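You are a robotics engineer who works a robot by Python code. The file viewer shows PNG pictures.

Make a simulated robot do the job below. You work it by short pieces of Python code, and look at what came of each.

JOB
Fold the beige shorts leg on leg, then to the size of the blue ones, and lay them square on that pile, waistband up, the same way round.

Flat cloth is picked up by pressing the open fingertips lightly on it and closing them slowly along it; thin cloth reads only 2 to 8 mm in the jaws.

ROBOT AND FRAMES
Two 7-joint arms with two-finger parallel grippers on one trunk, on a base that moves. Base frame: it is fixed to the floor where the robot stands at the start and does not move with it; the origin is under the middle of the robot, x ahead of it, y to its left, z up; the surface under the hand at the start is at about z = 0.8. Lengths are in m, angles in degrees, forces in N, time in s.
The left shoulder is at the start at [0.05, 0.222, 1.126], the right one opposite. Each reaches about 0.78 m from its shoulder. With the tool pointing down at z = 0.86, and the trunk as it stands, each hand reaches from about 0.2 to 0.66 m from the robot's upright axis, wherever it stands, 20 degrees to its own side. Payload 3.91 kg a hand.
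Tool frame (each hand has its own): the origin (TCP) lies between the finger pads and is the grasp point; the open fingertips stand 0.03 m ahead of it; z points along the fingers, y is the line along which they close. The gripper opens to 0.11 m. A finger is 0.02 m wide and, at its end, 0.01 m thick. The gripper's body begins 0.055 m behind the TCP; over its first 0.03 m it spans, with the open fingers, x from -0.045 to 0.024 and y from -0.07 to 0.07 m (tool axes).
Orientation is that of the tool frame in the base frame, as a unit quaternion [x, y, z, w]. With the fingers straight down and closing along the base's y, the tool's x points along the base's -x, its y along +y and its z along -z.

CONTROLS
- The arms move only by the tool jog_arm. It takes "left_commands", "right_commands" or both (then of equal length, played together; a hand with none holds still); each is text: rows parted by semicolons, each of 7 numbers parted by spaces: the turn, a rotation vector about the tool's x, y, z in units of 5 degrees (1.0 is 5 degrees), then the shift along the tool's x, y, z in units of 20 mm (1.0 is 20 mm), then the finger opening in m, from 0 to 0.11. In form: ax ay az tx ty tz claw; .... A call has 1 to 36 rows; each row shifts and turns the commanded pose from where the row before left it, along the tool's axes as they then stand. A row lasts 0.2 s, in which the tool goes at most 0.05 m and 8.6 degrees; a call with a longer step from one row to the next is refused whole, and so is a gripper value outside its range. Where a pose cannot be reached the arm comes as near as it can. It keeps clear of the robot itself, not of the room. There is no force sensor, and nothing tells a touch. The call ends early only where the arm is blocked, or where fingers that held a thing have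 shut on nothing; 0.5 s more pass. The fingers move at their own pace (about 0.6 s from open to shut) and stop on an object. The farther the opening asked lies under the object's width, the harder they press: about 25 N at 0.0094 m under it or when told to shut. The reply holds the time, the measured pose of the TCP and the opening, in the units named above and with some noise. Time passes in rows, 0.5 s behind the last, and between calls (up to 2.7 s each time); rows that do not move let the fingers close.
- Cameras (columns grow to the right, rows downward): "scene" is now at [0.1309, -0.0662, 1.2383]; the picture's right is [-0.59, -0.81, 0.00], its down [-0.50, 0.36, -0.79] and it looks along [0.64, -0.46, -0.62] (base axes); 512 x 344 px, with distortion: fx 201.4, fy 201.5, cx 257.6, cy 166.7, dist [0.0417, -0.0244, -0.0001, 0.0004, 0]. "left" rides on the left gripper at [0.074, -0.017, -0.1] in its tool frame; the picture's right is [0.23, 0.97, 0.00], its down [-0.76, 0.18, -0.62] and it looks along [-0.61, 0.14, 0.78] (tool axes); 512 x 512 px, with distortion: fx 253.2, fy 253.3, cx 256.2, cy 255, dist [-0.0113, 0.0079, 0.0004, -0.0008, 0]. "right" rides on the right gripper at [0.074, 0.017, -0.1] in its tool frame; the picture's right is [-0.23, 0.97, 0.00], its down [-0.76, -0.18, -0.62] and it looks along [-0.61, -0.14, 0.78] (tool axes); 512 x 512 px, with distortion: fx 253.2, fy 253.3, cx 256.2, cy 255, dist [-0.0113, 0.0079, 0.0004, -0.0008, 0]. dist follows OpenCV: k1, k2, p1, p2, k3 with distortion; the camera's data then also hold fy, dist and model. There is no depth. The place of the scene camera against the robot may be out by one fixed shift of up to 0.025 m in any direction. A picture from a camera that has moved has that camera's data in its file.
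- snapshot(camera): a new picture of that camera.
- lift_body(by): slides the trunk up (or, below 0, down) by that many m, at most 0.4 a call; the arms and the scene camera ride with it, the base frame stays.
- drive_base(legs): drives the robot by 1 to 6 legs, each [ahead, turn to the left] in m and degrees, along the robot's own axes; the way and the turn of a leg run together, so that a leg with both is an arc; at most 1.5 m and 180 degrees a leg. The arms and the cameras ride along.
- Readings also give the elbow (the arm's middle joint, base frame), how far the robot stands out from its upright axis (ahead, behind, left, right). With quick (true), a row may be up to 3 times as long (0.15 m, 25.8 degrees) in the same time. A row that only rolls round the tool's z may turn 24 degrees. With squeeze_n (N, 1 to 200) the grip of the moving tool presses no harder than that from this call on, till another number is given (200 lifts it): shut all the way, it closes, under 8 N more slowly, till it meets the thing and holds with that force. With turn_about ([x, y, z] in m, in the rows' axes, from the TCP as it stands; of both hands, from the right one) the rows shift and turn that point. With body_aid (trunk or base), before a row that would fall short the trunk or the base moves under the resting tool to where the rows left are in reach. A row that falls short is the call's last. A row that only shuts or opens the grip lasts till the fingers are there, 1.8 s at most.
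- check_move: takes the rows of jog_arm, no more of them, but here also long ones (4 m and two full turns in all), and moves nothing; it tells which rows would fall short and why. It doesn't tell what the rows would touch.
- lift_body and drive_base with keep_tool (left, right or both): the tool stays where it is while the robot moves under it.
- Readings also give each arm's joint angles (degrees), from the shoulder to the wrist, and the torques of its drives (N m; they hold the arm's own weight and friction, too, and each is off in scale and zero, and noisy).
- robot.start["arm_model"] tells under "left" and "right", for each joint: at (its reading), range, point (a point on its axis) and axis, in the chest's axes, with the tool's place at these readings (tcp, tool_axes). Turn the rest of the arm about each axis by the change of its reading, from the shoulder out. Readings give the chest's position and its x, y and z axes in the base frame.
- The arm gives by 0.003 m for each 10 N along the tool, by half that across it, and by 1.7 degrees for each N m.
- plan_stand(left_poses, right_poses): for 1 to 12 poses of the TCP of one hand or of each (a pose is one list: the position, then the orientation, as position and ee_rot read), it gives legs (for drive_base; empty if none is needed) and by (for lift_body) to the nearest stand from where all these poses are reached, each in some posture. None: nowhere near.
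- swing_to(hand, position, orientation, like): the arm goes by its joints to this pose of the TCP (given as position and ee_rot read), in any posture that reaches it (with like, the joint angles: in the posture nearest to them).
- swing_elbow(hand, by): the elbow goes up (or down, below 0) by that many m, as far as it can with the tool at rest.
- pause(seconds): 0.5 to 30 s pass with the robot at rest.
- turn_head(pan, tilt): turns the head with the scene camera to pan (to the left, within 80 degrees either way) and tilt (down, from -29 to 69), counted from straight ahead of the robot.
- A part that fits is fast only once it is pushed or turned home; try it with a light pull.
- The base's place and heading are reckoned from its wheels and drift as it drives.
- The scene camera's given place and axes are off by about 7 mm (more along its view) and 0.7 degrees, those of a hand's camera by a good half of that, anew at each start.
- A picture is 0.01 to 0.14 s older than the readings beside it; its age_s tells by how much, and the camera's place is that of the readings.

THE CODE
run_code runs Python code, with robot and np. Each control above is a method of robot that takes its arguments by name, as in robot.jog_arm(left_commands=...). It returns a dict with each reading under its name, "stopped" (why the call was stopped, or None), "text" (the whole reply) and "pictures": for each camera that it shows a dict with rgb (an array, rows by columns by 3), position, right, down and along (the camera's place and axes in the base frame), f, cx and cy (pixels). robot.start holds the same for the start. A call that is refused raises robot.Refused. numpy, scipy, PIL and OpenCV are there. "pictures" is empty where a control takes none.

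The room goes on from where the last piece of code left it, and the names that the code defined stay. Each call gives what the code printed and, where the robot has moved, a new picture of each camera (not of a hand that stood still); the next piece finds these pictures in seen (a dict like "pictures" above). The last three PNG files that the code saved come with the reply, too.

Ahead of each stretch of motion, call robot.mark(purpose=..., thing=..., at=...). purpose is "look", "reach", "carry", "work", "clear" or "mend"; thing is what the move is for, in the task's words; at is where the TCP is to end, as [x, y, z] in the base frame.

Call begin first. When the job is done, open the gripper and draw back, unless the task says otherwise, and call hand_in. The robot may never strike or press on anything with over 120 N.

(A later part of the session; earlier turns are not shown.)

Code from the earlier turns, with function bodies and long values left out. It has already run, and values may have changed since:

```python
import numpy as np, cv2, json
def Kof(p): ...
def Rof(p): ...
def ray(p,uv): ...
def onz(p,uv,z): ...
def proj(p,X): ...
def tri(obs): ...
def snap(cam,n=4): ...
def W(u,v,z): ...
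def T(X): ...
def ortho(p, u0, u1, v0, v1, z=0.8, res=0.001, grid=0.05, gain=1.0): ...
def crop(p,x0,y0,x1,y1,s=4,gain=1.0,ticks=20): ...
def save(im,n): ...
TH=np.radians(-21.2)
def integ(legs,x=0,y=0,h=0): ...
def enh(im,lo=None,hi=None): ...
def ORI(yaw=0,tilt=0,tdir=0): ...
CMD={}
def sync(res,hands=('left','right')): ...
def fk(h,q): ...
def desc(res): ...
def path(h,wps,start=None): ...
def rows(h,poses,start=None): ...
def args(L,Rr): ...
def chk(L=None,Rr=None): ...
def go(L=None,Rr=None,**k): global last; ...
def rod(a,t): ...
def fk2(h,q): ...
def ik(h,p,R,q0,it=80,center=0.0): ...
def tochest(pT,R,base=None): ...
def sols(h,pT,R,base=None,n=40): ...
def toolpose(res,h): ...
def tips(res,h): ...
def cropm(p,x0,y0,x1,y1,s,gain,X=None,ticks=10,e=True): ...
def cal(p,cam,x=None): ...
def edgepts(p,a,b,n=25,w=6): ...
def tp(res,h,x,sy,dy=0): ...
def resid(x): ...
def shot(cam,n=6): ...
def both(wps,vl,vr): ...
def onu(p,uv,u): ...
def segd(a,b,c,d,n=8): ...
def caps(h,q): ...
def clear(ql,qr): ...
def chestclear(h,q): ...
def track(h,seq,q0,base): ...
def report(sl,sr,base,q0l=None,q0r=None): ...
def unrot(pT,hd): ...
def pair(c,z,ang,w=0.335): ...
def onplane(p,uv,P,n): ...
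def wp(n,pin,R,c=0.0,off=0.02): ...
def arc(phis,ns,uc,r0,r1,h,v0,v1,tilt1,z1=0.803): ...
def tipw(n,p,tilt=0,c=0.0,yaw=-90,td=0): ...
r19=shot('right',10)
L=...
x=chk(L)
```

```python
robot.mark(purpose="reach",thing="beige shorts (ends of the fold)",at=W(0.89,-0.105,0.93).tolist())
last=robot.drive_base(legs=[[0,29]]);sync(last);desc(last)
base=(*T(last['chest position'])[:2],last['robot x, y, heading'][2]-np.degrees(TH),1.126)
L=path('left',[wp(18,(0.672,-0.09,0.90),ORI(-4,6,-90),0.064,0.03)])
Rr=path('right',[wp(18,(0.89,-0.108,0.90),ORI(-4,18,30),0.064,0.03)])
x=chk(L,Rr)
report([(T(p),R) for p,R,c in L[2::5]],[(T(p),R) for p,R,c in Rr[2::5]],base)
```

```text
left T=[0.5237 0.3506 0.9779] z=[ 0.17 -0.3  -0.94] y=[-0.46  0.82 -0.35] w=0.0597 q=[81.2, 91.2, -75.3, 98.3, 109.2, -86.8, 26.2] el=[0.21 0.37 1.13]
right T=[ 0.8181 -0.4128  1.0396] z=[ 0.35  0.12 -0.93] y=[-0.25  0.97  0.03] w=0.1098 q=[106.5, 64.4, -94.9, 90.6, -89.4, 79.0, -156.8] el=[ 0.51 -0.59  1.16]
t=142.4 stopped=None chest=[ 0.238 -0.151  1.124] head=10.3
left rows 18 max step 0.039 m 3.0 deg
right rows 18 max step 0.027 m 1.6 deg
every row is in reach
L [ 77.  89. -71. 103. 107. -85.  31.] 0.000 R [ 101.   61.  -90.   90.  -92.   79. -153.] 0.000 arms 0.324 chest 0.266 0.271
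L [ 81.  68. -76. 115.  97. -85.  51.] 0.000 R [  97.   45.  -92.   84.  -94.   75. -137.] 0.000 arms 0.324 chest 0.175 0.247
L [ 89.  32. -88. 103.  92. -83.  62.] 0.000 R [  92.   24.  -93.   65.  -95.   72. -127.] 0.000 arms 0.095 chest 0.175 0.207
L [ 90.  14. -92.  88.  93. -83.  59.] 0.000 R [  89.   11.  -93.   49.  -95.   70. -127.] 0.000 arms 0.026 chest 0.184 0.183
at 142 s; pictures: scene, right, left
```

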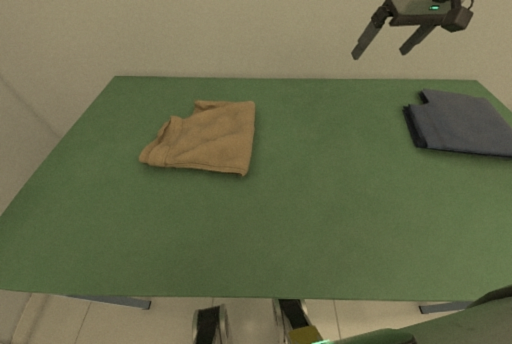

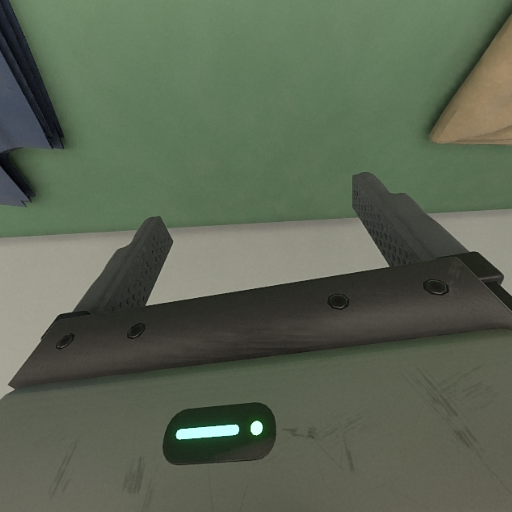

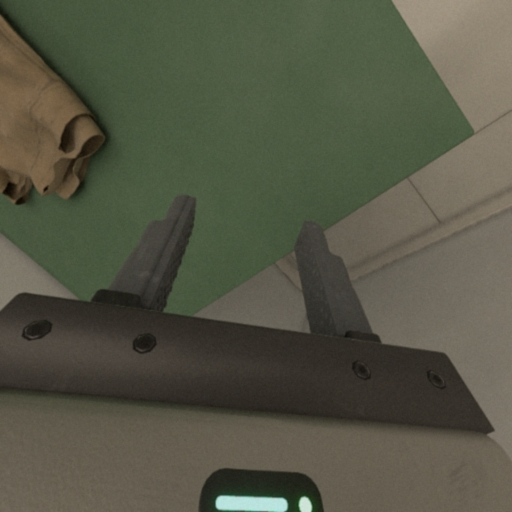

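```python
s24=shot('scene',14);l24=shot('left',8);r24=shot('right',8)
save(cropm(s24,130,90,270,190,9,1.7),'a.png')
save(np.hstack([cropm(r24,400,40,512,170,6,1.3),cropm(l24,0,80,112,210,6,2.1)]),'b.png')
def worst(ql,qr):
    A=caps('left',ql);B=caps('right',qr);nm=['upper','fore','wrist','body','fing','cam']
    return min((round(segd(a[0],a[1],b[0],b[1])-a[2]-b[2],3),nm[i],nm[j]) for i,a in enumerate(A) for j,b in enumerate(B))
def sim(seq,base):
    sl=[wp(0,a,Ra,0,0.02)[1:3] for a,Ra,b,Rb in seq];sr=[wp(0,b,Rb,0,0.02)[1:3] for a,Ra,b,Rb in seq]
    A=track('left',sl,[90,14,-92,88,93,-83,59],base);B=track('right',sr,[89,11,-93,49,-95,70,-127],base)
    for a,b in zip(A,B): print('L',a[0].round(0),'%.3f'%a[1],'R',b[0].round(0),'%.3f'%b[1],worst(a[0],b[0]))
print('pick')
sim([((0.672,-0.09,0.82),ORI(-4,12,-35),(0.89,-0.108,0.82),ORI(-4,14,35)),((0.672,-0.0,1.1),ORI(-4,25,-20),(0.89,-0.02,1.1),ORI(-4,42,35))],base)
e=np.array([0.153,0.988,0]);f=np.array([0.988,-0.153,0]);N=np.array([0.69,-0.85,0])
for b in((0.21,-0.72,25,1.126),(0.22,-0.68,18,1.126),(0.21,-0.76,25,1.126)):
    print(b)
    seq=[]
    for s,z,tn,tf in((0.35,1.09,(30,0),(66,33)),(0.2,0.98,(22,-20),(35,25)),(0.03,0.85,(24,-35),(8,10))):
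        p=N+0.02*f+s*e+[0,0,z];seq.append((p,ORI(-9,*tn),p+0.218*f,ORI(-9,*tf)))
    sim(seq,b)
```

```text
pick
L [ 77.  17. -94.  95.  70. -74.  66.] 0.000 R [  80.    2.  -91.   30.  -95.   66. -137.] 0.000 (np.float64(0.055), 'body', 'cam')
L [111.  36. -83. 107.  95. -85.  59.] 0.000 R [ 104.    9.  -89.   57.  -98.   62. -114.] 0.000 (np.float64(0.054), 'body', 'cam')
(0.21, -0.72, 25, 1.126)
L [104.   6. -84.  64.  83. -78.  25.] 0.000 R [  98.   24.  -95.   56. -123.   35.  -93.] 0.000 (np.float64(0.038), 'fing', 'cam')
L [ 94.  -9. -86.  61.  82. -75.  38.] 0.000 R [  95.   37.  -94.   62. -102.   60. -118.] 0.000 (np.float64(0.048), 'body', 'cam')
L [ 74. -21. -88.  47.  65. -65.  46.] 0.120 R [  83.   43.  -91.   45.  -92.   74. -144.] 0.000 (np.float64(0.079), 'body', 'cam')
(0.22, -0.68, 18, 1.126)
L [107.  14. -86.  76.  83. -80.  37.] 0.000 R [  97.   20.  -94.   56. -120.   33.  -98.] 0.000 (np.float64(0.038), 'fing', 'cam')
L [ 95.  -4. -88.  70.  81. -76.  49.] 0.000 R [  94.   32.  -93.   59. -100.   59. -122.] 0.000 (np.float64(0.048), 'body', 'cam')
L [ 74. -21. -88.  49.  62. -67.  53.] 0.094 R [  83.   34.  -91.   36.  -91.   75. -151.] 0.000 (np.float64(0.063), 'body', 'cam')
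(0.21, -0.76, 25, 1.126)
L [104.  10. -83.  64.  83. -78.  21.] 0.000 R [  98.   15.  -97.   45. -119.   33.  -95.] 0.000 (np.float64(0.038), 'fing', 'cam')
L [ 93.  -3. -85.  65.  82. -76.  35.] 0.000 R [  95.   30.  -94.   56. -102.   60. -116.] 0.000 (np.float64(0.048), 'body', 'cam')
L [ 74. -21. -87.  52.  65. -66.  44.] 0.043 R [  83.   37.  -92.   42.  -92.   75. -141.] 0.000 (np.float64(0.074), 'body', 'cam')
at 142 s; pictures: a.png, b.png
```

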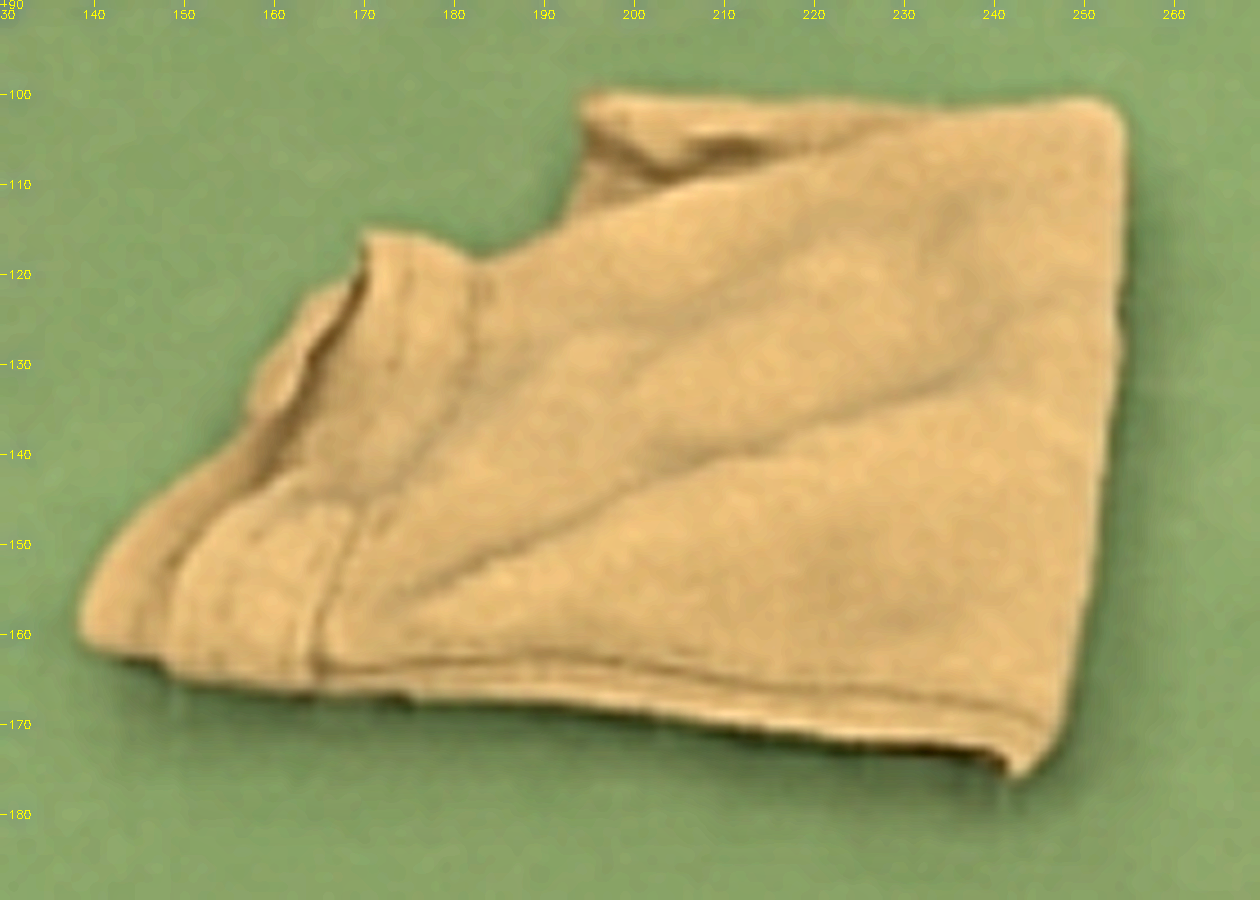

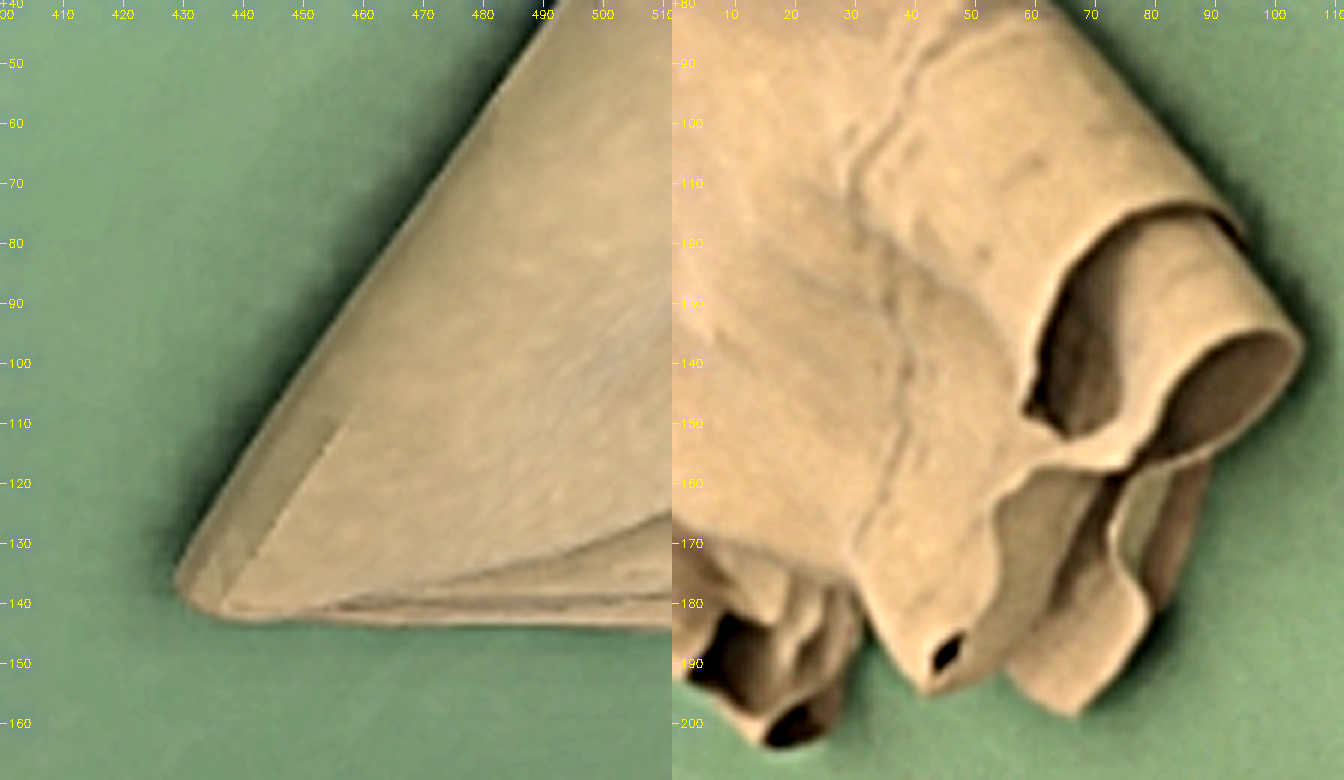

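```python
X,e_=tri([(r24,(431,139)),(s24,(254,102.5))]);print(T(X),e_)
print(T(onz(s24,[(243,176),(248,168),(252,140),(254.5,108)],0.815)).round(3))
sim([((0.672,-0.09,0.82),ORI(-4,13,20),(0.89,-0.108,0.82),ORI(-4,15,40))],base)
L=path('left',[wp(18,(0.672,-0.088,0.885),ORI(-4,15,15),0.064,0.03)])
Rr=path('right',[wp(18,(0.888,-0.106,0.885),ORI(-4,17,40),0.064,0.03)])
x=chk(L,Rr)
if 'every row' in x['text']:
    go(L,Rr)
    l25=shot('left',8);r25=shot('right',8)
    save(np.hstack([enh(ortho(l25,0.6,0.96,-0.2,0.02,0.82,0.0004,0.025,2.0)),enh(ortho(r25,0.6,0.96,-0.2,0.02,0.82,0.0004,0.025,1.3))]),'a.png')
```

```text
[ 0.92289089 -0.1356418   0.82113658] [0.0004372896179254677, 0.0004372896179253284]
[[ 0.64  -0.11   0.815]
 [ 0.664 -0.122  0.815]
 [ 0.761 -0.131  0.815]
 [ 0.903 -0.137  0.815]]
L [ 82.  10. -99.  92.  68. -81.  72.] 0.000 R [  80.    3.  -91.   32.  -94.   65. -137.] 0.000 (np.float64(0.058), 'body', 'cam')
left rows 18 max step 0.039 m 3.5 deg
right rows 18 max step 0.028 m 1.7 deg
every row is in reach
left rows 18 max step 0.039 m 3.5 deg
right rows 18 max step 0.028 m 1.7 deg
left err [ 0.0003 -0.0001  0.0003] ang 0.22 tq [10.54, -0.05, 6.45, -1.02, -0.34, 0.01, -0.07]
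right err [-0.0005  0.0004  0.0003] ang 0.36 tq [13.32, 1.25, 5.1, -0.15, -0.05, -0.37, 0.0]
left T=[ 0.6648 -0.0901  0.9143] z=[ 0.25  0.07 -0.97] y=[0.06 0.99 0.08] w=0.0627 q=[84.8, 12.0, -89.0, 98.4, 70.2, -90.8, 71.6] el=[0.53 0.17 1.1 ]
right T=[ 0.8808 -0.1112  0.914 ] z=[ 0.23  0.19 -0.95] y=[0.04 0.98 0.21] w=0.0638 q=[89.3, 10.7, -95.5, 46.7, -88.7, 68.2, -129.1] el=[ 0.62 -0.34  1.12]
t=146.3 stopped=None chest=[ 0.238 -0.151  1.123] head=10.3
at 146 s; pictures: scene, right, left, a.png
```

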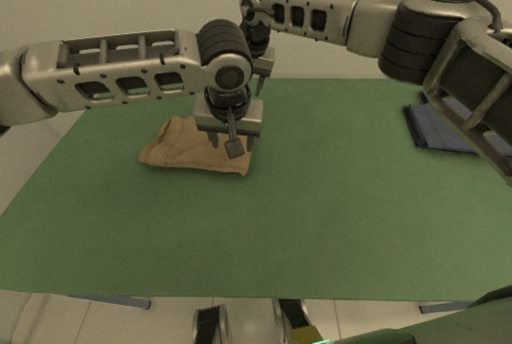

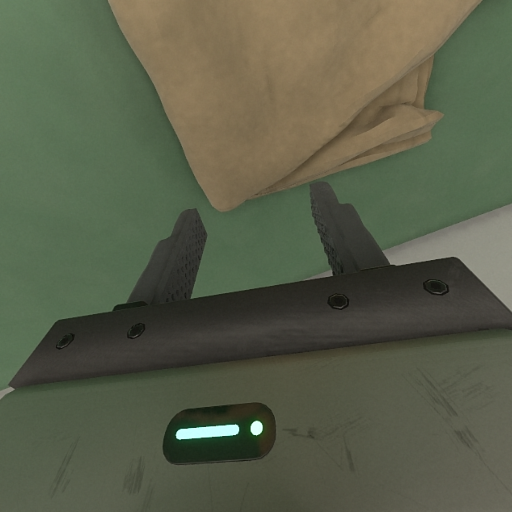

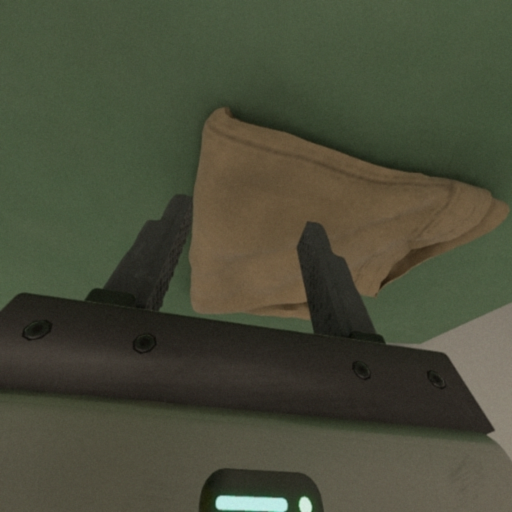

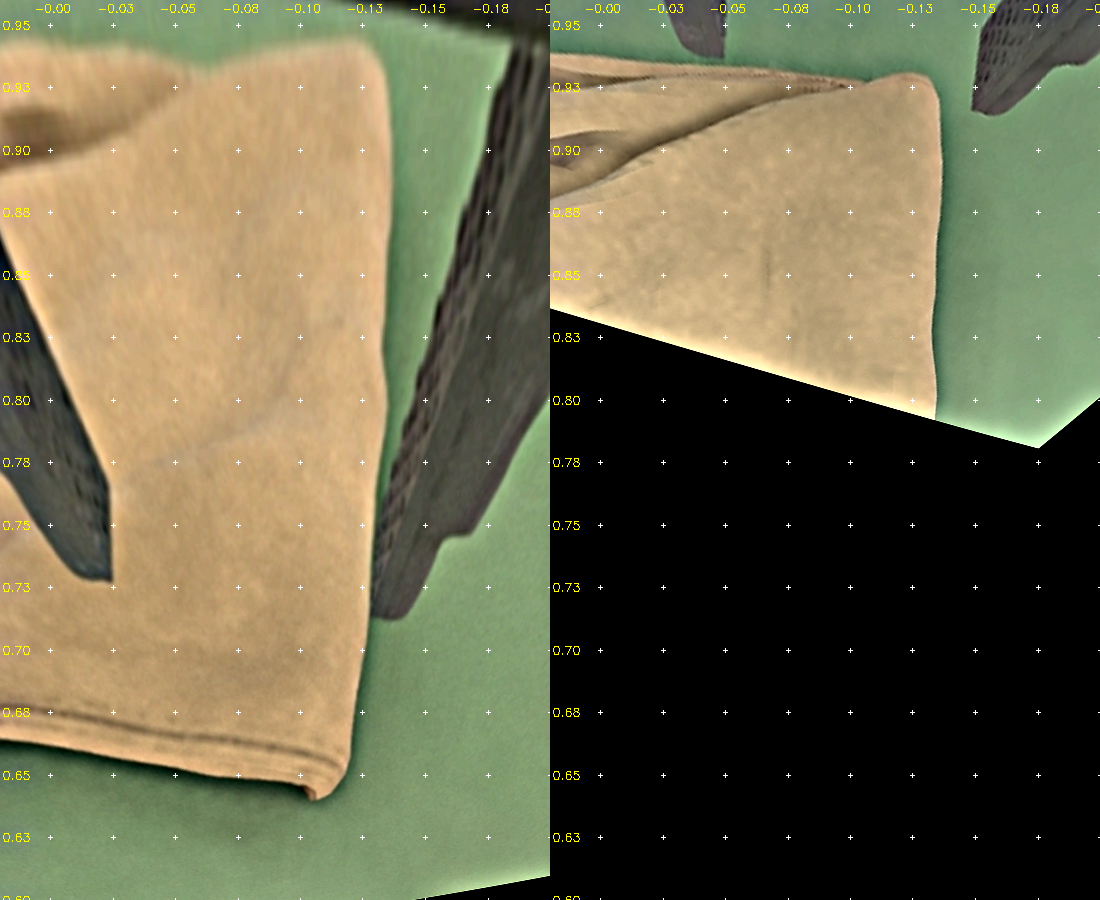

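```python
Rl=ORI(-5,14,32);Rq=ORI(-3,15,42)
a=(0.675,-0.097);b=(0.895,-0.112)
L=path('left',[wp(6,(*a,0.809),Rl,0.067,0.03),wp(7,(*a,0.809),Rl,0.067,0.03),wp(16,(*a,0.8105),Rl,0.0,0.03),wp(18,(*a,0.8105),Rl,0.0,0.03)])
Rr=path('right',[wp(6,(*b,0.809),Rq,0.067,0.03),wp(7,(*b,0.809),Rq,0.067,0.03),wp(16,(*b,0.8105),Rq,0.0,0.03),wp(18,(*b,0.8105),Rq,0.0,0.03)])
x=chk(L,Rr)
if 'every row' in x['text']:
    robot.mark(purpose="reach",thing="beige shorts (ends of the fold)",at=Rr[-1][0].tolist())
    go(L,Rr)
    l26=shot('left',8);r26=shot('right',8)
    save(np.hstack([cropm(l26,160,110,350,310,4,2.3),cropm(r26,160,90,350,290,4,1.4)]),'a.png')
```

```text
left rows 18 max step 0.018 m 1.1 deg
right rows 18 max step 0.018 m 0.5 deg
every row is in reach
left rows 18 max step 0.018 m 1.1 deg
right rows 18 max step 0.018 m 0.5 deg
left err [-0.0008  0.      0.0009] ang 0.42 tq [9.68, -1.46, 5.51, -0.76, 0.17, -0.15, -0.01]
right err [-0.0005 -0.      0.002 ] ang 0.07 tq [12.03, 0.2, 3.2, -0.23, -0.02, -0.22, -0.04]
left T=[ 0.6681 -0.1008  0.8405] z=[ 0.21  0.13 -0.97] y=[0.07 0.99 0.15] w=0.0110 q=[78.1, 6.7, -95.0, 89.8, 64.4, -87.6, 70.0] el=[0.53 0.14 1.06]
right T=[ 0.8887 -0.1172  0.8415] z=[ 0.19  0.17 -0.97] y=[0.04 0.98 0.18] w=0.0118 q=[81.5, 4.2, -95.5, 31.4, -88.0, 64.6, -139.4] el=[ 0.62 -0.31  1.08]
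t=151.0 stopped=None chest=[ 0.237 -0.151  1.123] head=10.3
at 151 s; pictures: scene, right, left, a.png
```

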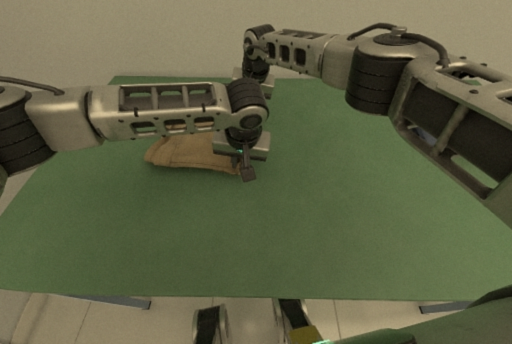

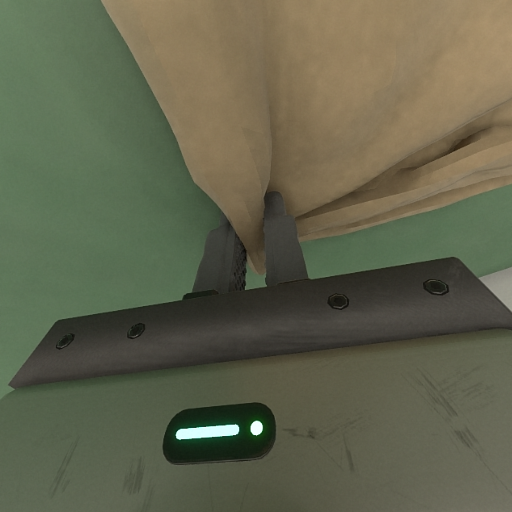

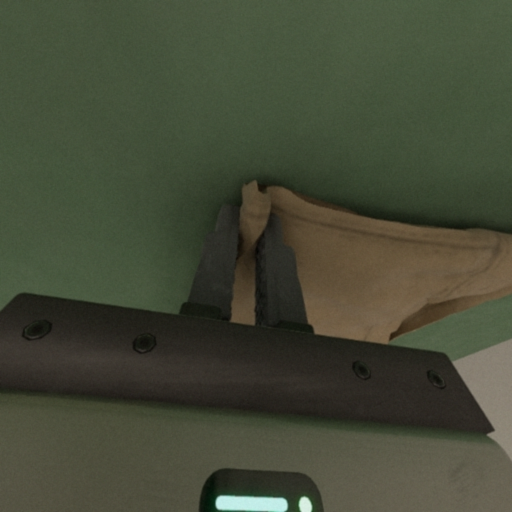

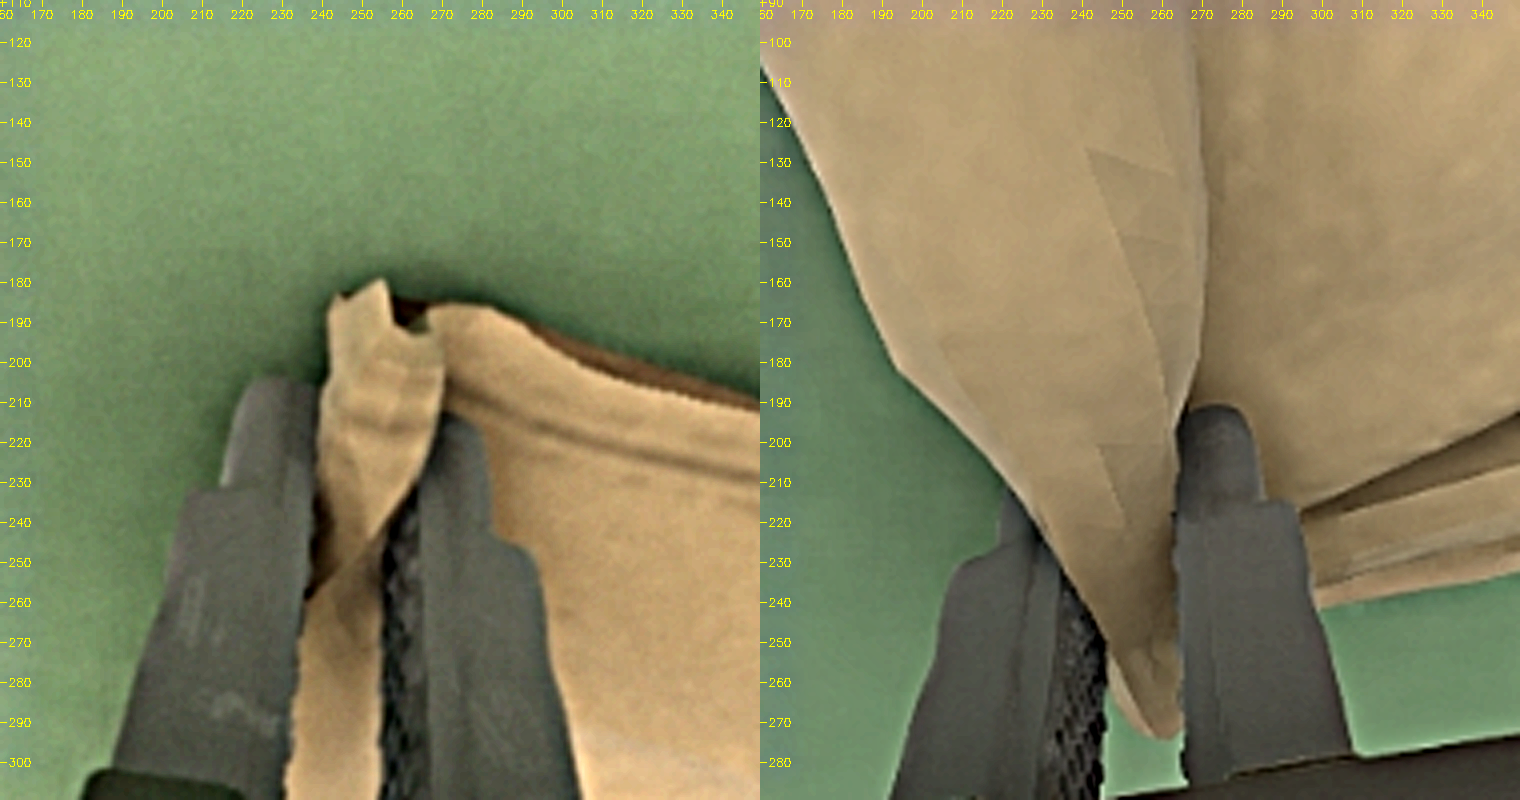

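```python
def duo(lst):
    """lst: (n, near tip point, heading of the fold line, near R, far R, claw)"""
    Lw=[];Rw=[]
    for n,p,hd,Ra,Rb,c in lst:
        d=np.array([np.cos(np.radians(hd)),np.sin(np.radians(hd)),0])
        Lw.append(wp(n,np.array(p),Ra,c,0.03));Rw.append(wp(n,np.array(p)+SP*d,Rb,c,0.03))
    return path('left',Lw),path('right',Rw)
SP=0.222
L,Rr=duo([(4,(0.676,-0.094,0.86),-4,ORI(-5,14,20),ORI(-4,17,38),0),(10,(0.682,-0.04,0.97),-4,ORI(-5,18,0),ORI(-4,28,35),0),(17,(0.688,0.0,1.09),-5,ORI(-5,22,-10),ORI(-5,42,35),0)])
x=chk(L,Rr)
if 'every row' in x['text']:
    robot.mark(purpose="carry",thing="beige shorts (folded)",at=Rr[-1][0].tolist())
    go(L,Rr)
    s27=shot('scene',8);l27=shot('left',6);r27=shot('right',6)
    save(cropm(s27,110,0,290,180,6,1.7,ticks=20),'a.png')
```

```text
left rows 17 max step 0.024 m 1.2 deg
right rows 17 max step 0.023 m 2.7 deg
every row is in reach
left rows 17 max step 0.024 m 1.2 deg
right rows 17 max step 0.023 m 2.7 deg
left err [ 0.0003  0.0004 -0.0009] ang 0.16 tq [11.34, -0.29, 6.89, -1.27, 0.04, -0.02, 0.03]
right err [-0.0006  0.0003  0.0003] ang 0.23 tq [12.83, 3.29, 5.88, -1.65, -0.51, -0.9, -0.05]
left T=[0.6773 0.0024 1.1169] z=[ 0.37 -0.06 -0.93] y=[ 0.09  1.   -0.03] w=0.0106 q=[101.4, 29.0, -71.2, 101.1, 87.0, -98.5, 56.5] el=[0.48 0.25 1.18]
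right T=[ 0.8921 -0.0306  1.1126] z=[ 0.55  0.39 -0.74] y=[-0.05  0.9   0.43] w=0.0110 q=[104.7, 7.7, -90.2, 52.4, -95.2, 61.0, -116.3] el=[ 0.61 -0.33  1.2 ]
t=154.9 stopped=None chest=[ 0.238 -0.151  1.124] head=10.3
at 156 s; pictures: scene, right, left, a.png
```

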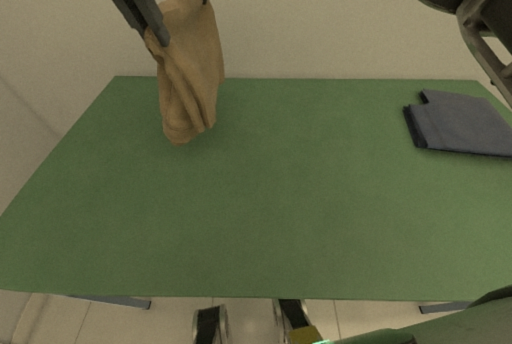

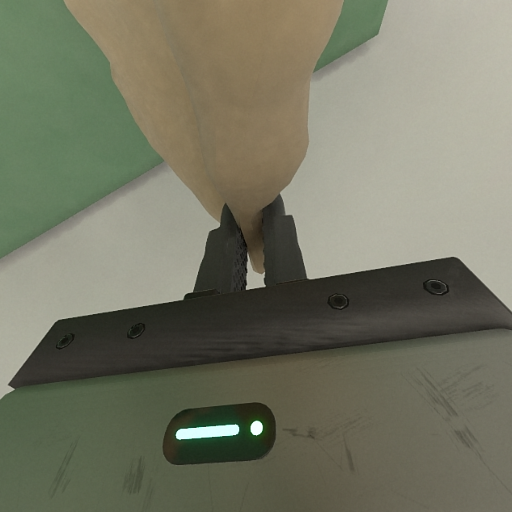

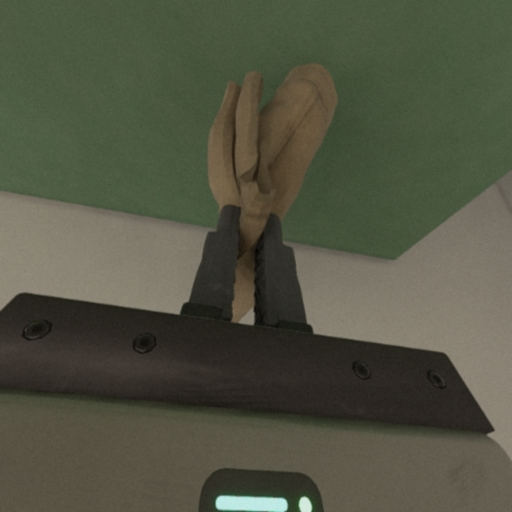

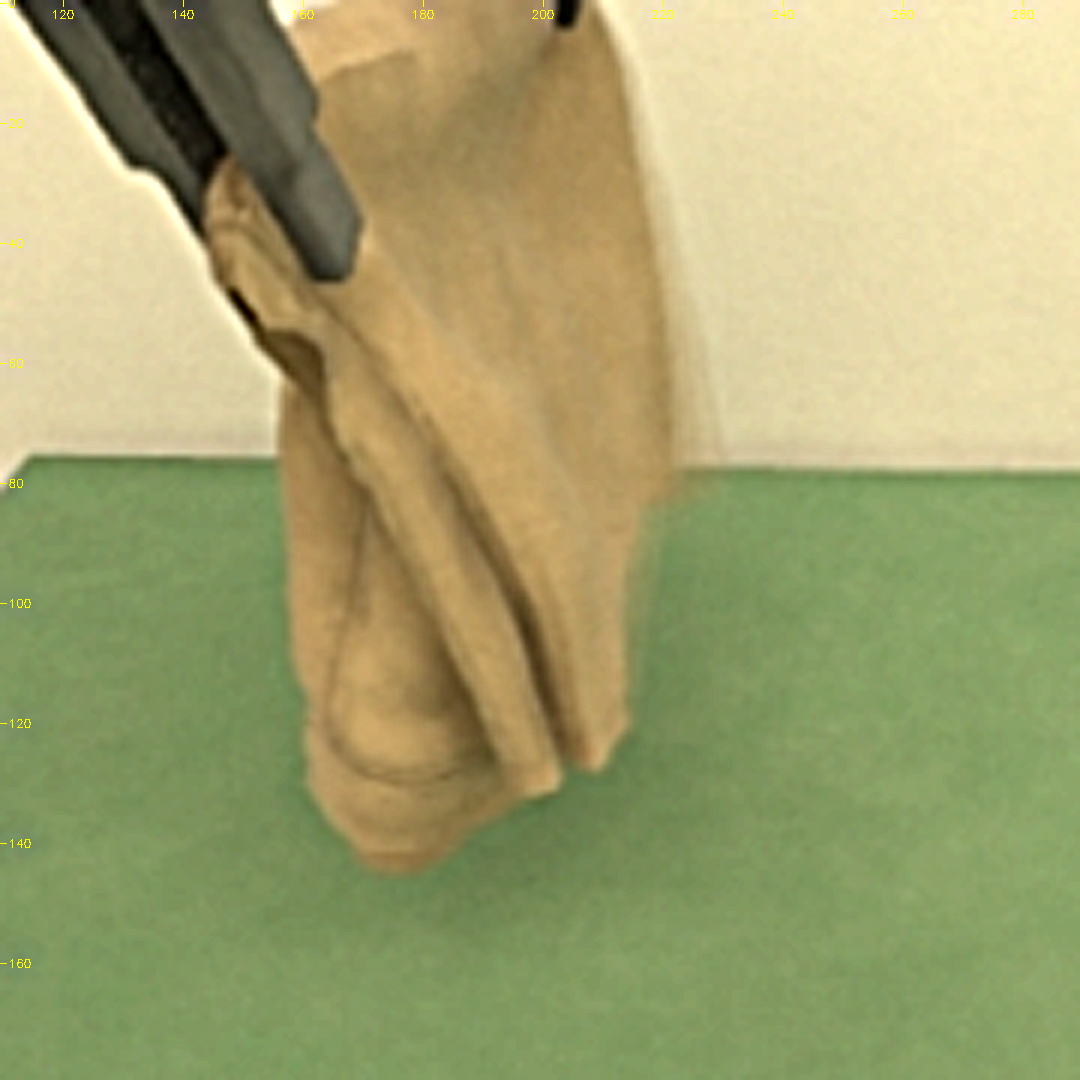

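```python
def integT(legs,u,v,h):
    h=np.radians(h);out=[]
    for d,a in legs:
        a=np.radians(a);c=d*np.sinc(a/2/np.pi);u+=c*np.cos(h+a/2);v+=c*np.sin(h+a/2);h+=a;out.append((round(u,3),round(v,3),round(np.degrees(h),1)))
    return out
legs=[[-0.10,30],[-0.10,47],[-0.465,0],[0,-59],[0.14,-10.3]]
print(integT(legs,0.238,-0.151,10.3))
print(T(onz(r19,[(218,287),(60,180),(0,157)],0.80)))
robot.mark(purpose="carry",thing="beige shorts (folded)",at=W(0.86,-0.50,1.11).tolist())
last=robot.drive_base(legs=legs);desc(last);print(last['text'][:200]);sync(last)
```

```text
[(np.float64(0.149), np.float64(-0.193), np.float64(40.3)), (np.float64(0.106), np.float64(-0.28), np.float64(87.3)), (np.float64(0.084), np.float64(-0.745), np.float64(87.3)), (np.float64(0.084), np.float64(-0.745), np.float64(28.3)), (np.float64(0.212), np.float64(-0.69), np.float64(18.0))]
[[ 1.09802529 -0.99063466  0.8       ]
 [ 0.64322509 -0.95440401  0.8       ]
 [ 0.58457307 -0.97597186  0.8       ]]
left T=[ 0.6269 -0.4718  1.1171] z=[ 0.38 -0.01 -0.93] y=[-0.05  1.   -0.03] w=0.0084 q=[101.2, 29.1, -71.0, 101.2, 86.9, -98.5, 56.5] el=[ 0.4  -0.26  1.18]
right T=[ 0.8445 -0.4739  1.1125] z=[ 0.48  0.47 -0.74] y=[-0.18  0.88  0.43] w=0.0080 q=[104.6, 7.9, -90.1, 52.7, -95.2, 60.9, -116.4] el=[ 0.61 -0.81  1.2 ]
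t=166.8 stopped=None chest=[ 0.215 -0.688  1.124] head=18.9
time_s: 166.8
left_position: [0.4139, -0.6666, 1.1171]
left_ee_rot: [0.152, 0.97, -0.046, 0.186]
left_gripper_width: 0.0084
left_joint angles: [101.2, 29.1, -71.0, 101.2, 86.9, -98.5, 56.5]
left_joint
at 167 s; pictures: scene, right, left
```

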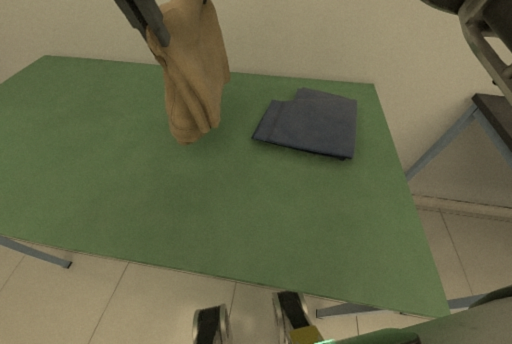

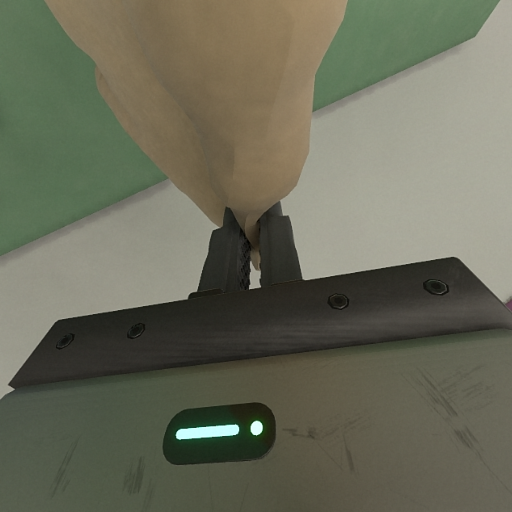

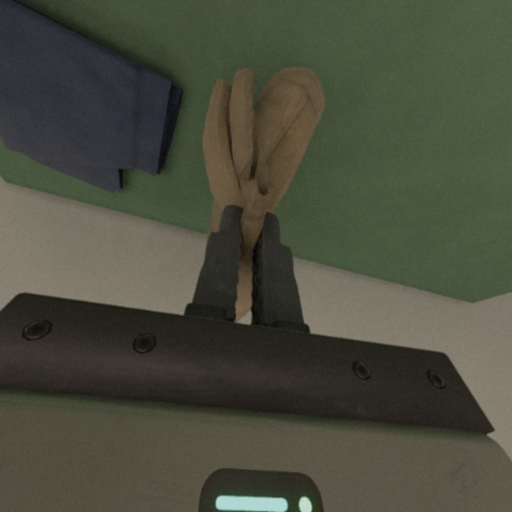

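```python
s28=shot('scene',3);l28=shot('left',2)
save(enh(ortho(s28,0.62,1.06,-0.95,-0.5,0.82,0.0005,0.05,2.2)),'a.png')
save(enh(ortho(l28,0.62,1.06,-0.95,-0.5,0.82,0.0005,0.05,2.6)),'b.png')
save(np.hstack([cropm(s28,130,0,250,160,5,1.7,ticks=20),cropm(l28,185,55,345,255,4,2.2,ticks=20)]),'c.png')
```

```text
at 170 s; pictures: a.png, b.png, c.png
```

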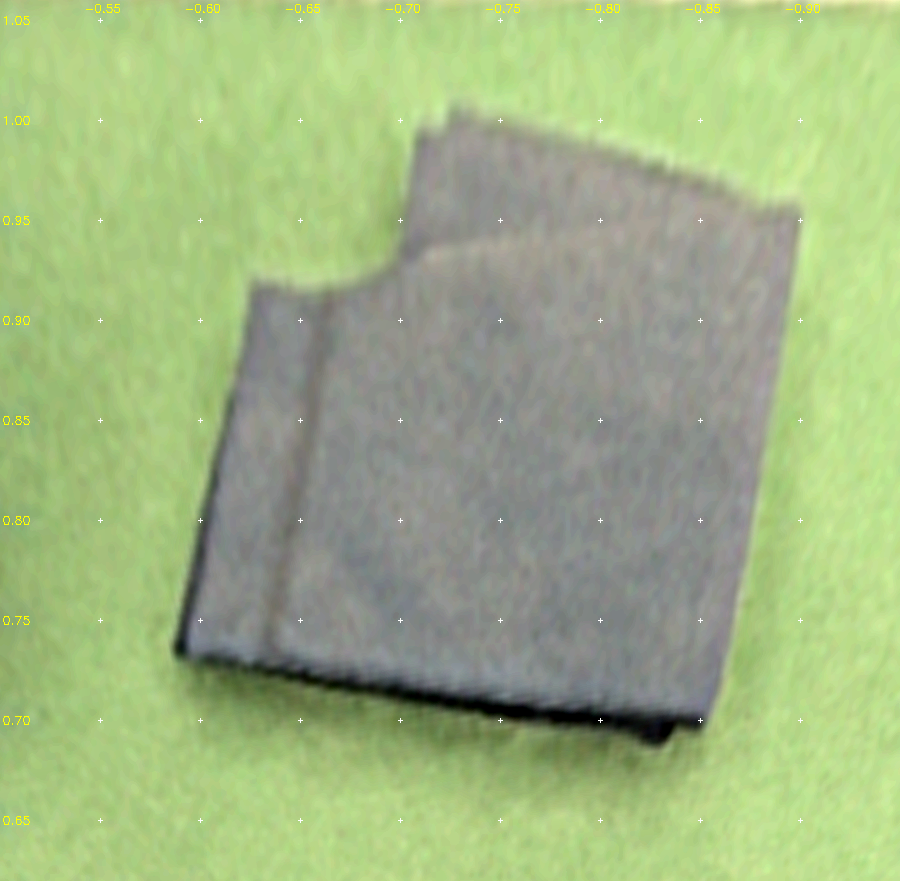

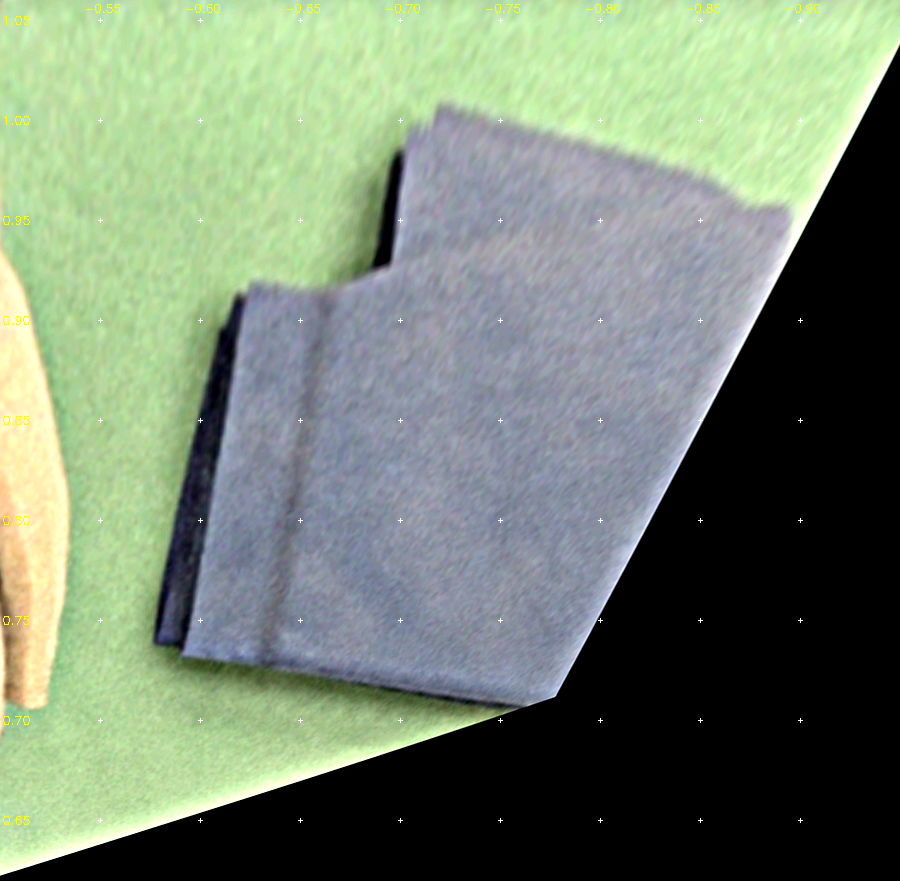

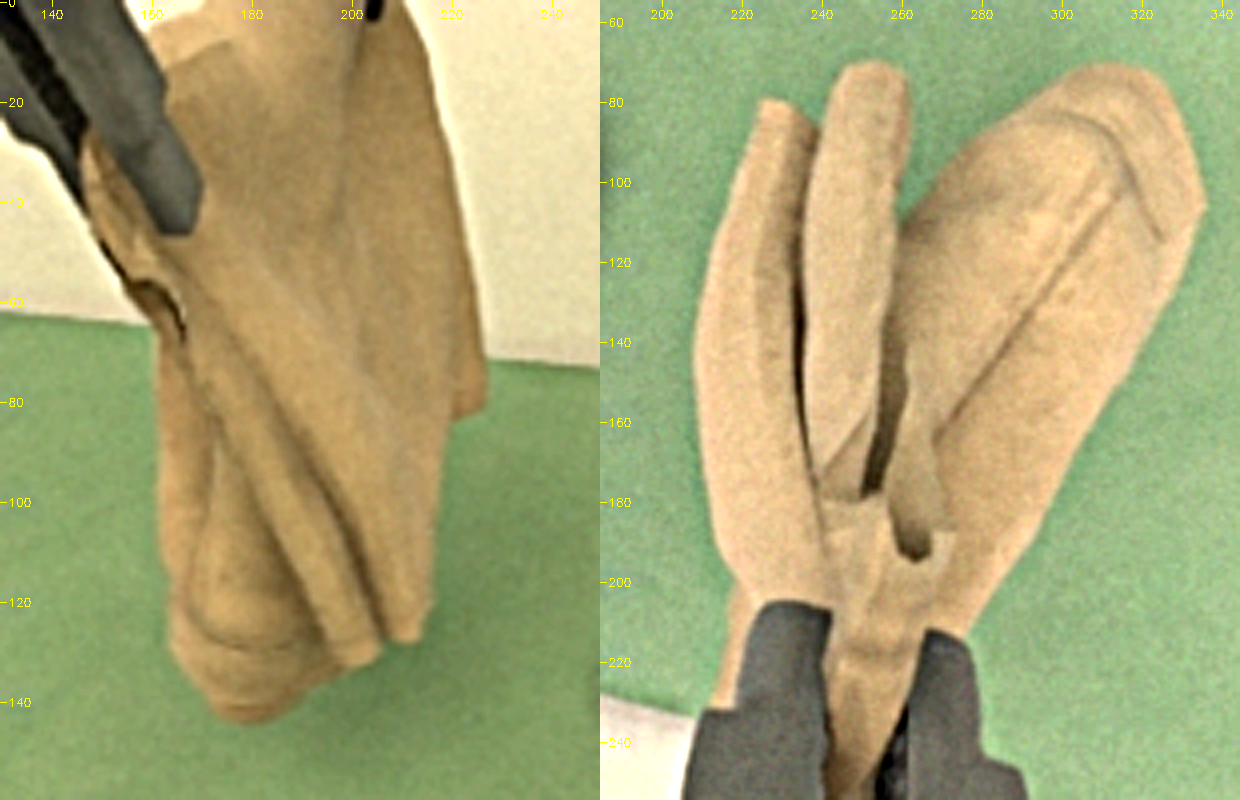

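```python
for nm,a_,b_ in(('inner leg',(253,70),(202,131)),('outer leg',(226,80),(211,127)),('waist',(312,70),(180,144))):
    X,e_=tri([(l28,a_),(s28,b_)]);print(nm,T(X).round(3),np.round(e_,3))
HP=-8.7
f=np.array([np.cos(np.radians(HP)),np.sin(np.radians(HP)),0]);e=np.array([-f[1],f[0],0]);N=np.array([0.70,-0.855,0])
def PP(s,z,t=0.02): return N+t*f+s*e+[0,0,z]
base=(*T(last['chest position'])[:2],last['robot x, y, heading'][2]-np.degrees(TH),1.124)
print(T(CMD['left'][0]+0.03*CMD['left'][1][:,2]),T(CMD['right'][0]+0.03*CMD['right'][1][:,2]))
L,Rr=duo([(7,PP(0.325,1.06),HP,ORI(HP,28,-5),ORI(HP,58,30),0),(11,PP(0.29,1.0),HP,ORI(HP,26,-15),ORI(HP,48,28),0),(17,PP(0.18,0.935),HP,ORI(HP,25,-40),ORI(HP,32,20),0),(23,PP(0.085,0.875),HP,ORI(HP,28,-62),ORI(HP,18,5),0)])
x=chk(L,Rr)
report([(T(p),R) for p,R,c in L[2::4]],[(T(p),R) for p,R,c in Rr[2::4]],base)
```

```text
inner leg [ 0.648 -0.492  0.908] [0.003 0.003]
outer leg [ 0.66  -0.512  0.914] [0. 0.]
waist [ 0.647 -0.429  0.86 ] [0. 0.]
[ 0.63822272 -0.472125    1.08930114] [ 0.85904485 -0.45990798  1.0902746 ]
left rows 23 max step 0.030 m 2.5 deg
right rows 23 max step 0.034 m 3.9 deg
every row is in reach
L [110.  23. -86.  90.  91. -85.  49.] 0.000 R [ 102.   12.  -91.   52.  -99.   55. -117.] 0.000 arms 0.053 chest 0.179 0.180
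L [104.   9. -86.  72.  84. -79.  37.] 0.000 R [  98.   21.  -95.   53. -111.   40. -108.] 0.000 arms 0.042 chest 0.172 0.201
L [ 97.   7. -85.  73.  81. -75.  40.] 0.000 R [  94.   23.  -94.   52. -106.   46. -115.] 0.000 arms 0.051 chest 0.175 0.206
L [ 90.   0. -84.  70.  80. -72.  43.] 0.000 R [  92.   29.  -93.   55. -103.   55. -122.] 0.000 arms 0.053 chest 0.164 0.219
L [ 83.  -9. -83.  62.  79. -68.  43.] 0.000 R [  89.   34.  -92.   52.  -99.   63. -131.] 0.000 arms 0.054 chest 0.149 0.228
L [ 78. -18. -82.  52.  80. -64.  40.] 0.000 R [  87.   34.  -92.   45.  -97.   69. -139.] 0.000 arms 0.058 chest 0.132 0.228
at 171 s; pictures: scene
```

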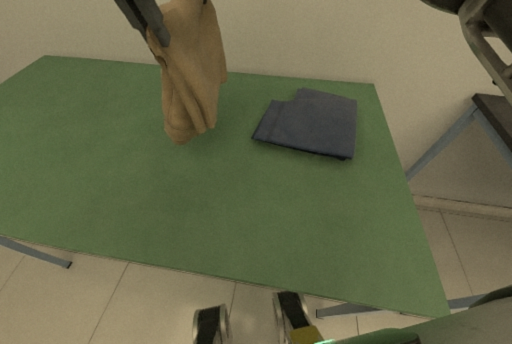

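```python
robot.mark(purpose="carry",thing="beige shorts (onto the blue pile)",at=Rr[-1][0].tolist())
go(L,Rr)
s29=shot('scene',4);l29=shot('left',4);r29=shot('right',4)
save(np.hstack([enh(ortho(p,0.62,1.06,-0.95,-0.5,0.83,0.0007,0.05,g_)) for p,g_ in((s29,1.8),(l29,2.2),(r29,1.3))]),'a.png')
```

```text
left rows 23 max step 0.030 m 2.5 deg
right rows 23 max step 0.034 m 3.9 deg
left err [ 0.0009 -0.0002  0.0002] ang 0.11 tq [10.49, -3.12, 5.38, 0.28, 0.52, 0.62, -0.02]
right err [0.0005 0.0002 0.0001] ang 0.11 tq [12.4, 0.77, 4.83, -1.44, -0.37, -0.26, -0.06]
left T=[ 0.7269 -0.7618  0.9017] z=[ 0.22 -0.41 -0.88] y=[ 0.19  0.91 -0.37] w=0.0080 q=[75.9, -17.9, -79.0, 51.9, 76.4, -66.2, 39.3] el=[ 0.48 -0.48  1.06]
right T=[ 0.9433 -0.8082  0.9036] z=[ 0.31  0.03 -0.95] y=[0.14 0.99 0.07] w=0.0076 q=[89.0, 33.7, -98.1, 45.2, -92.7, 67.2, -139.2] el=[ 0.63 -0.94  1.12]
t=175.6 stopped=None chest=[ 0.215 -0.688  1.123] head=18.9
at 176 s; pictures: scene, right, left, a.png
```

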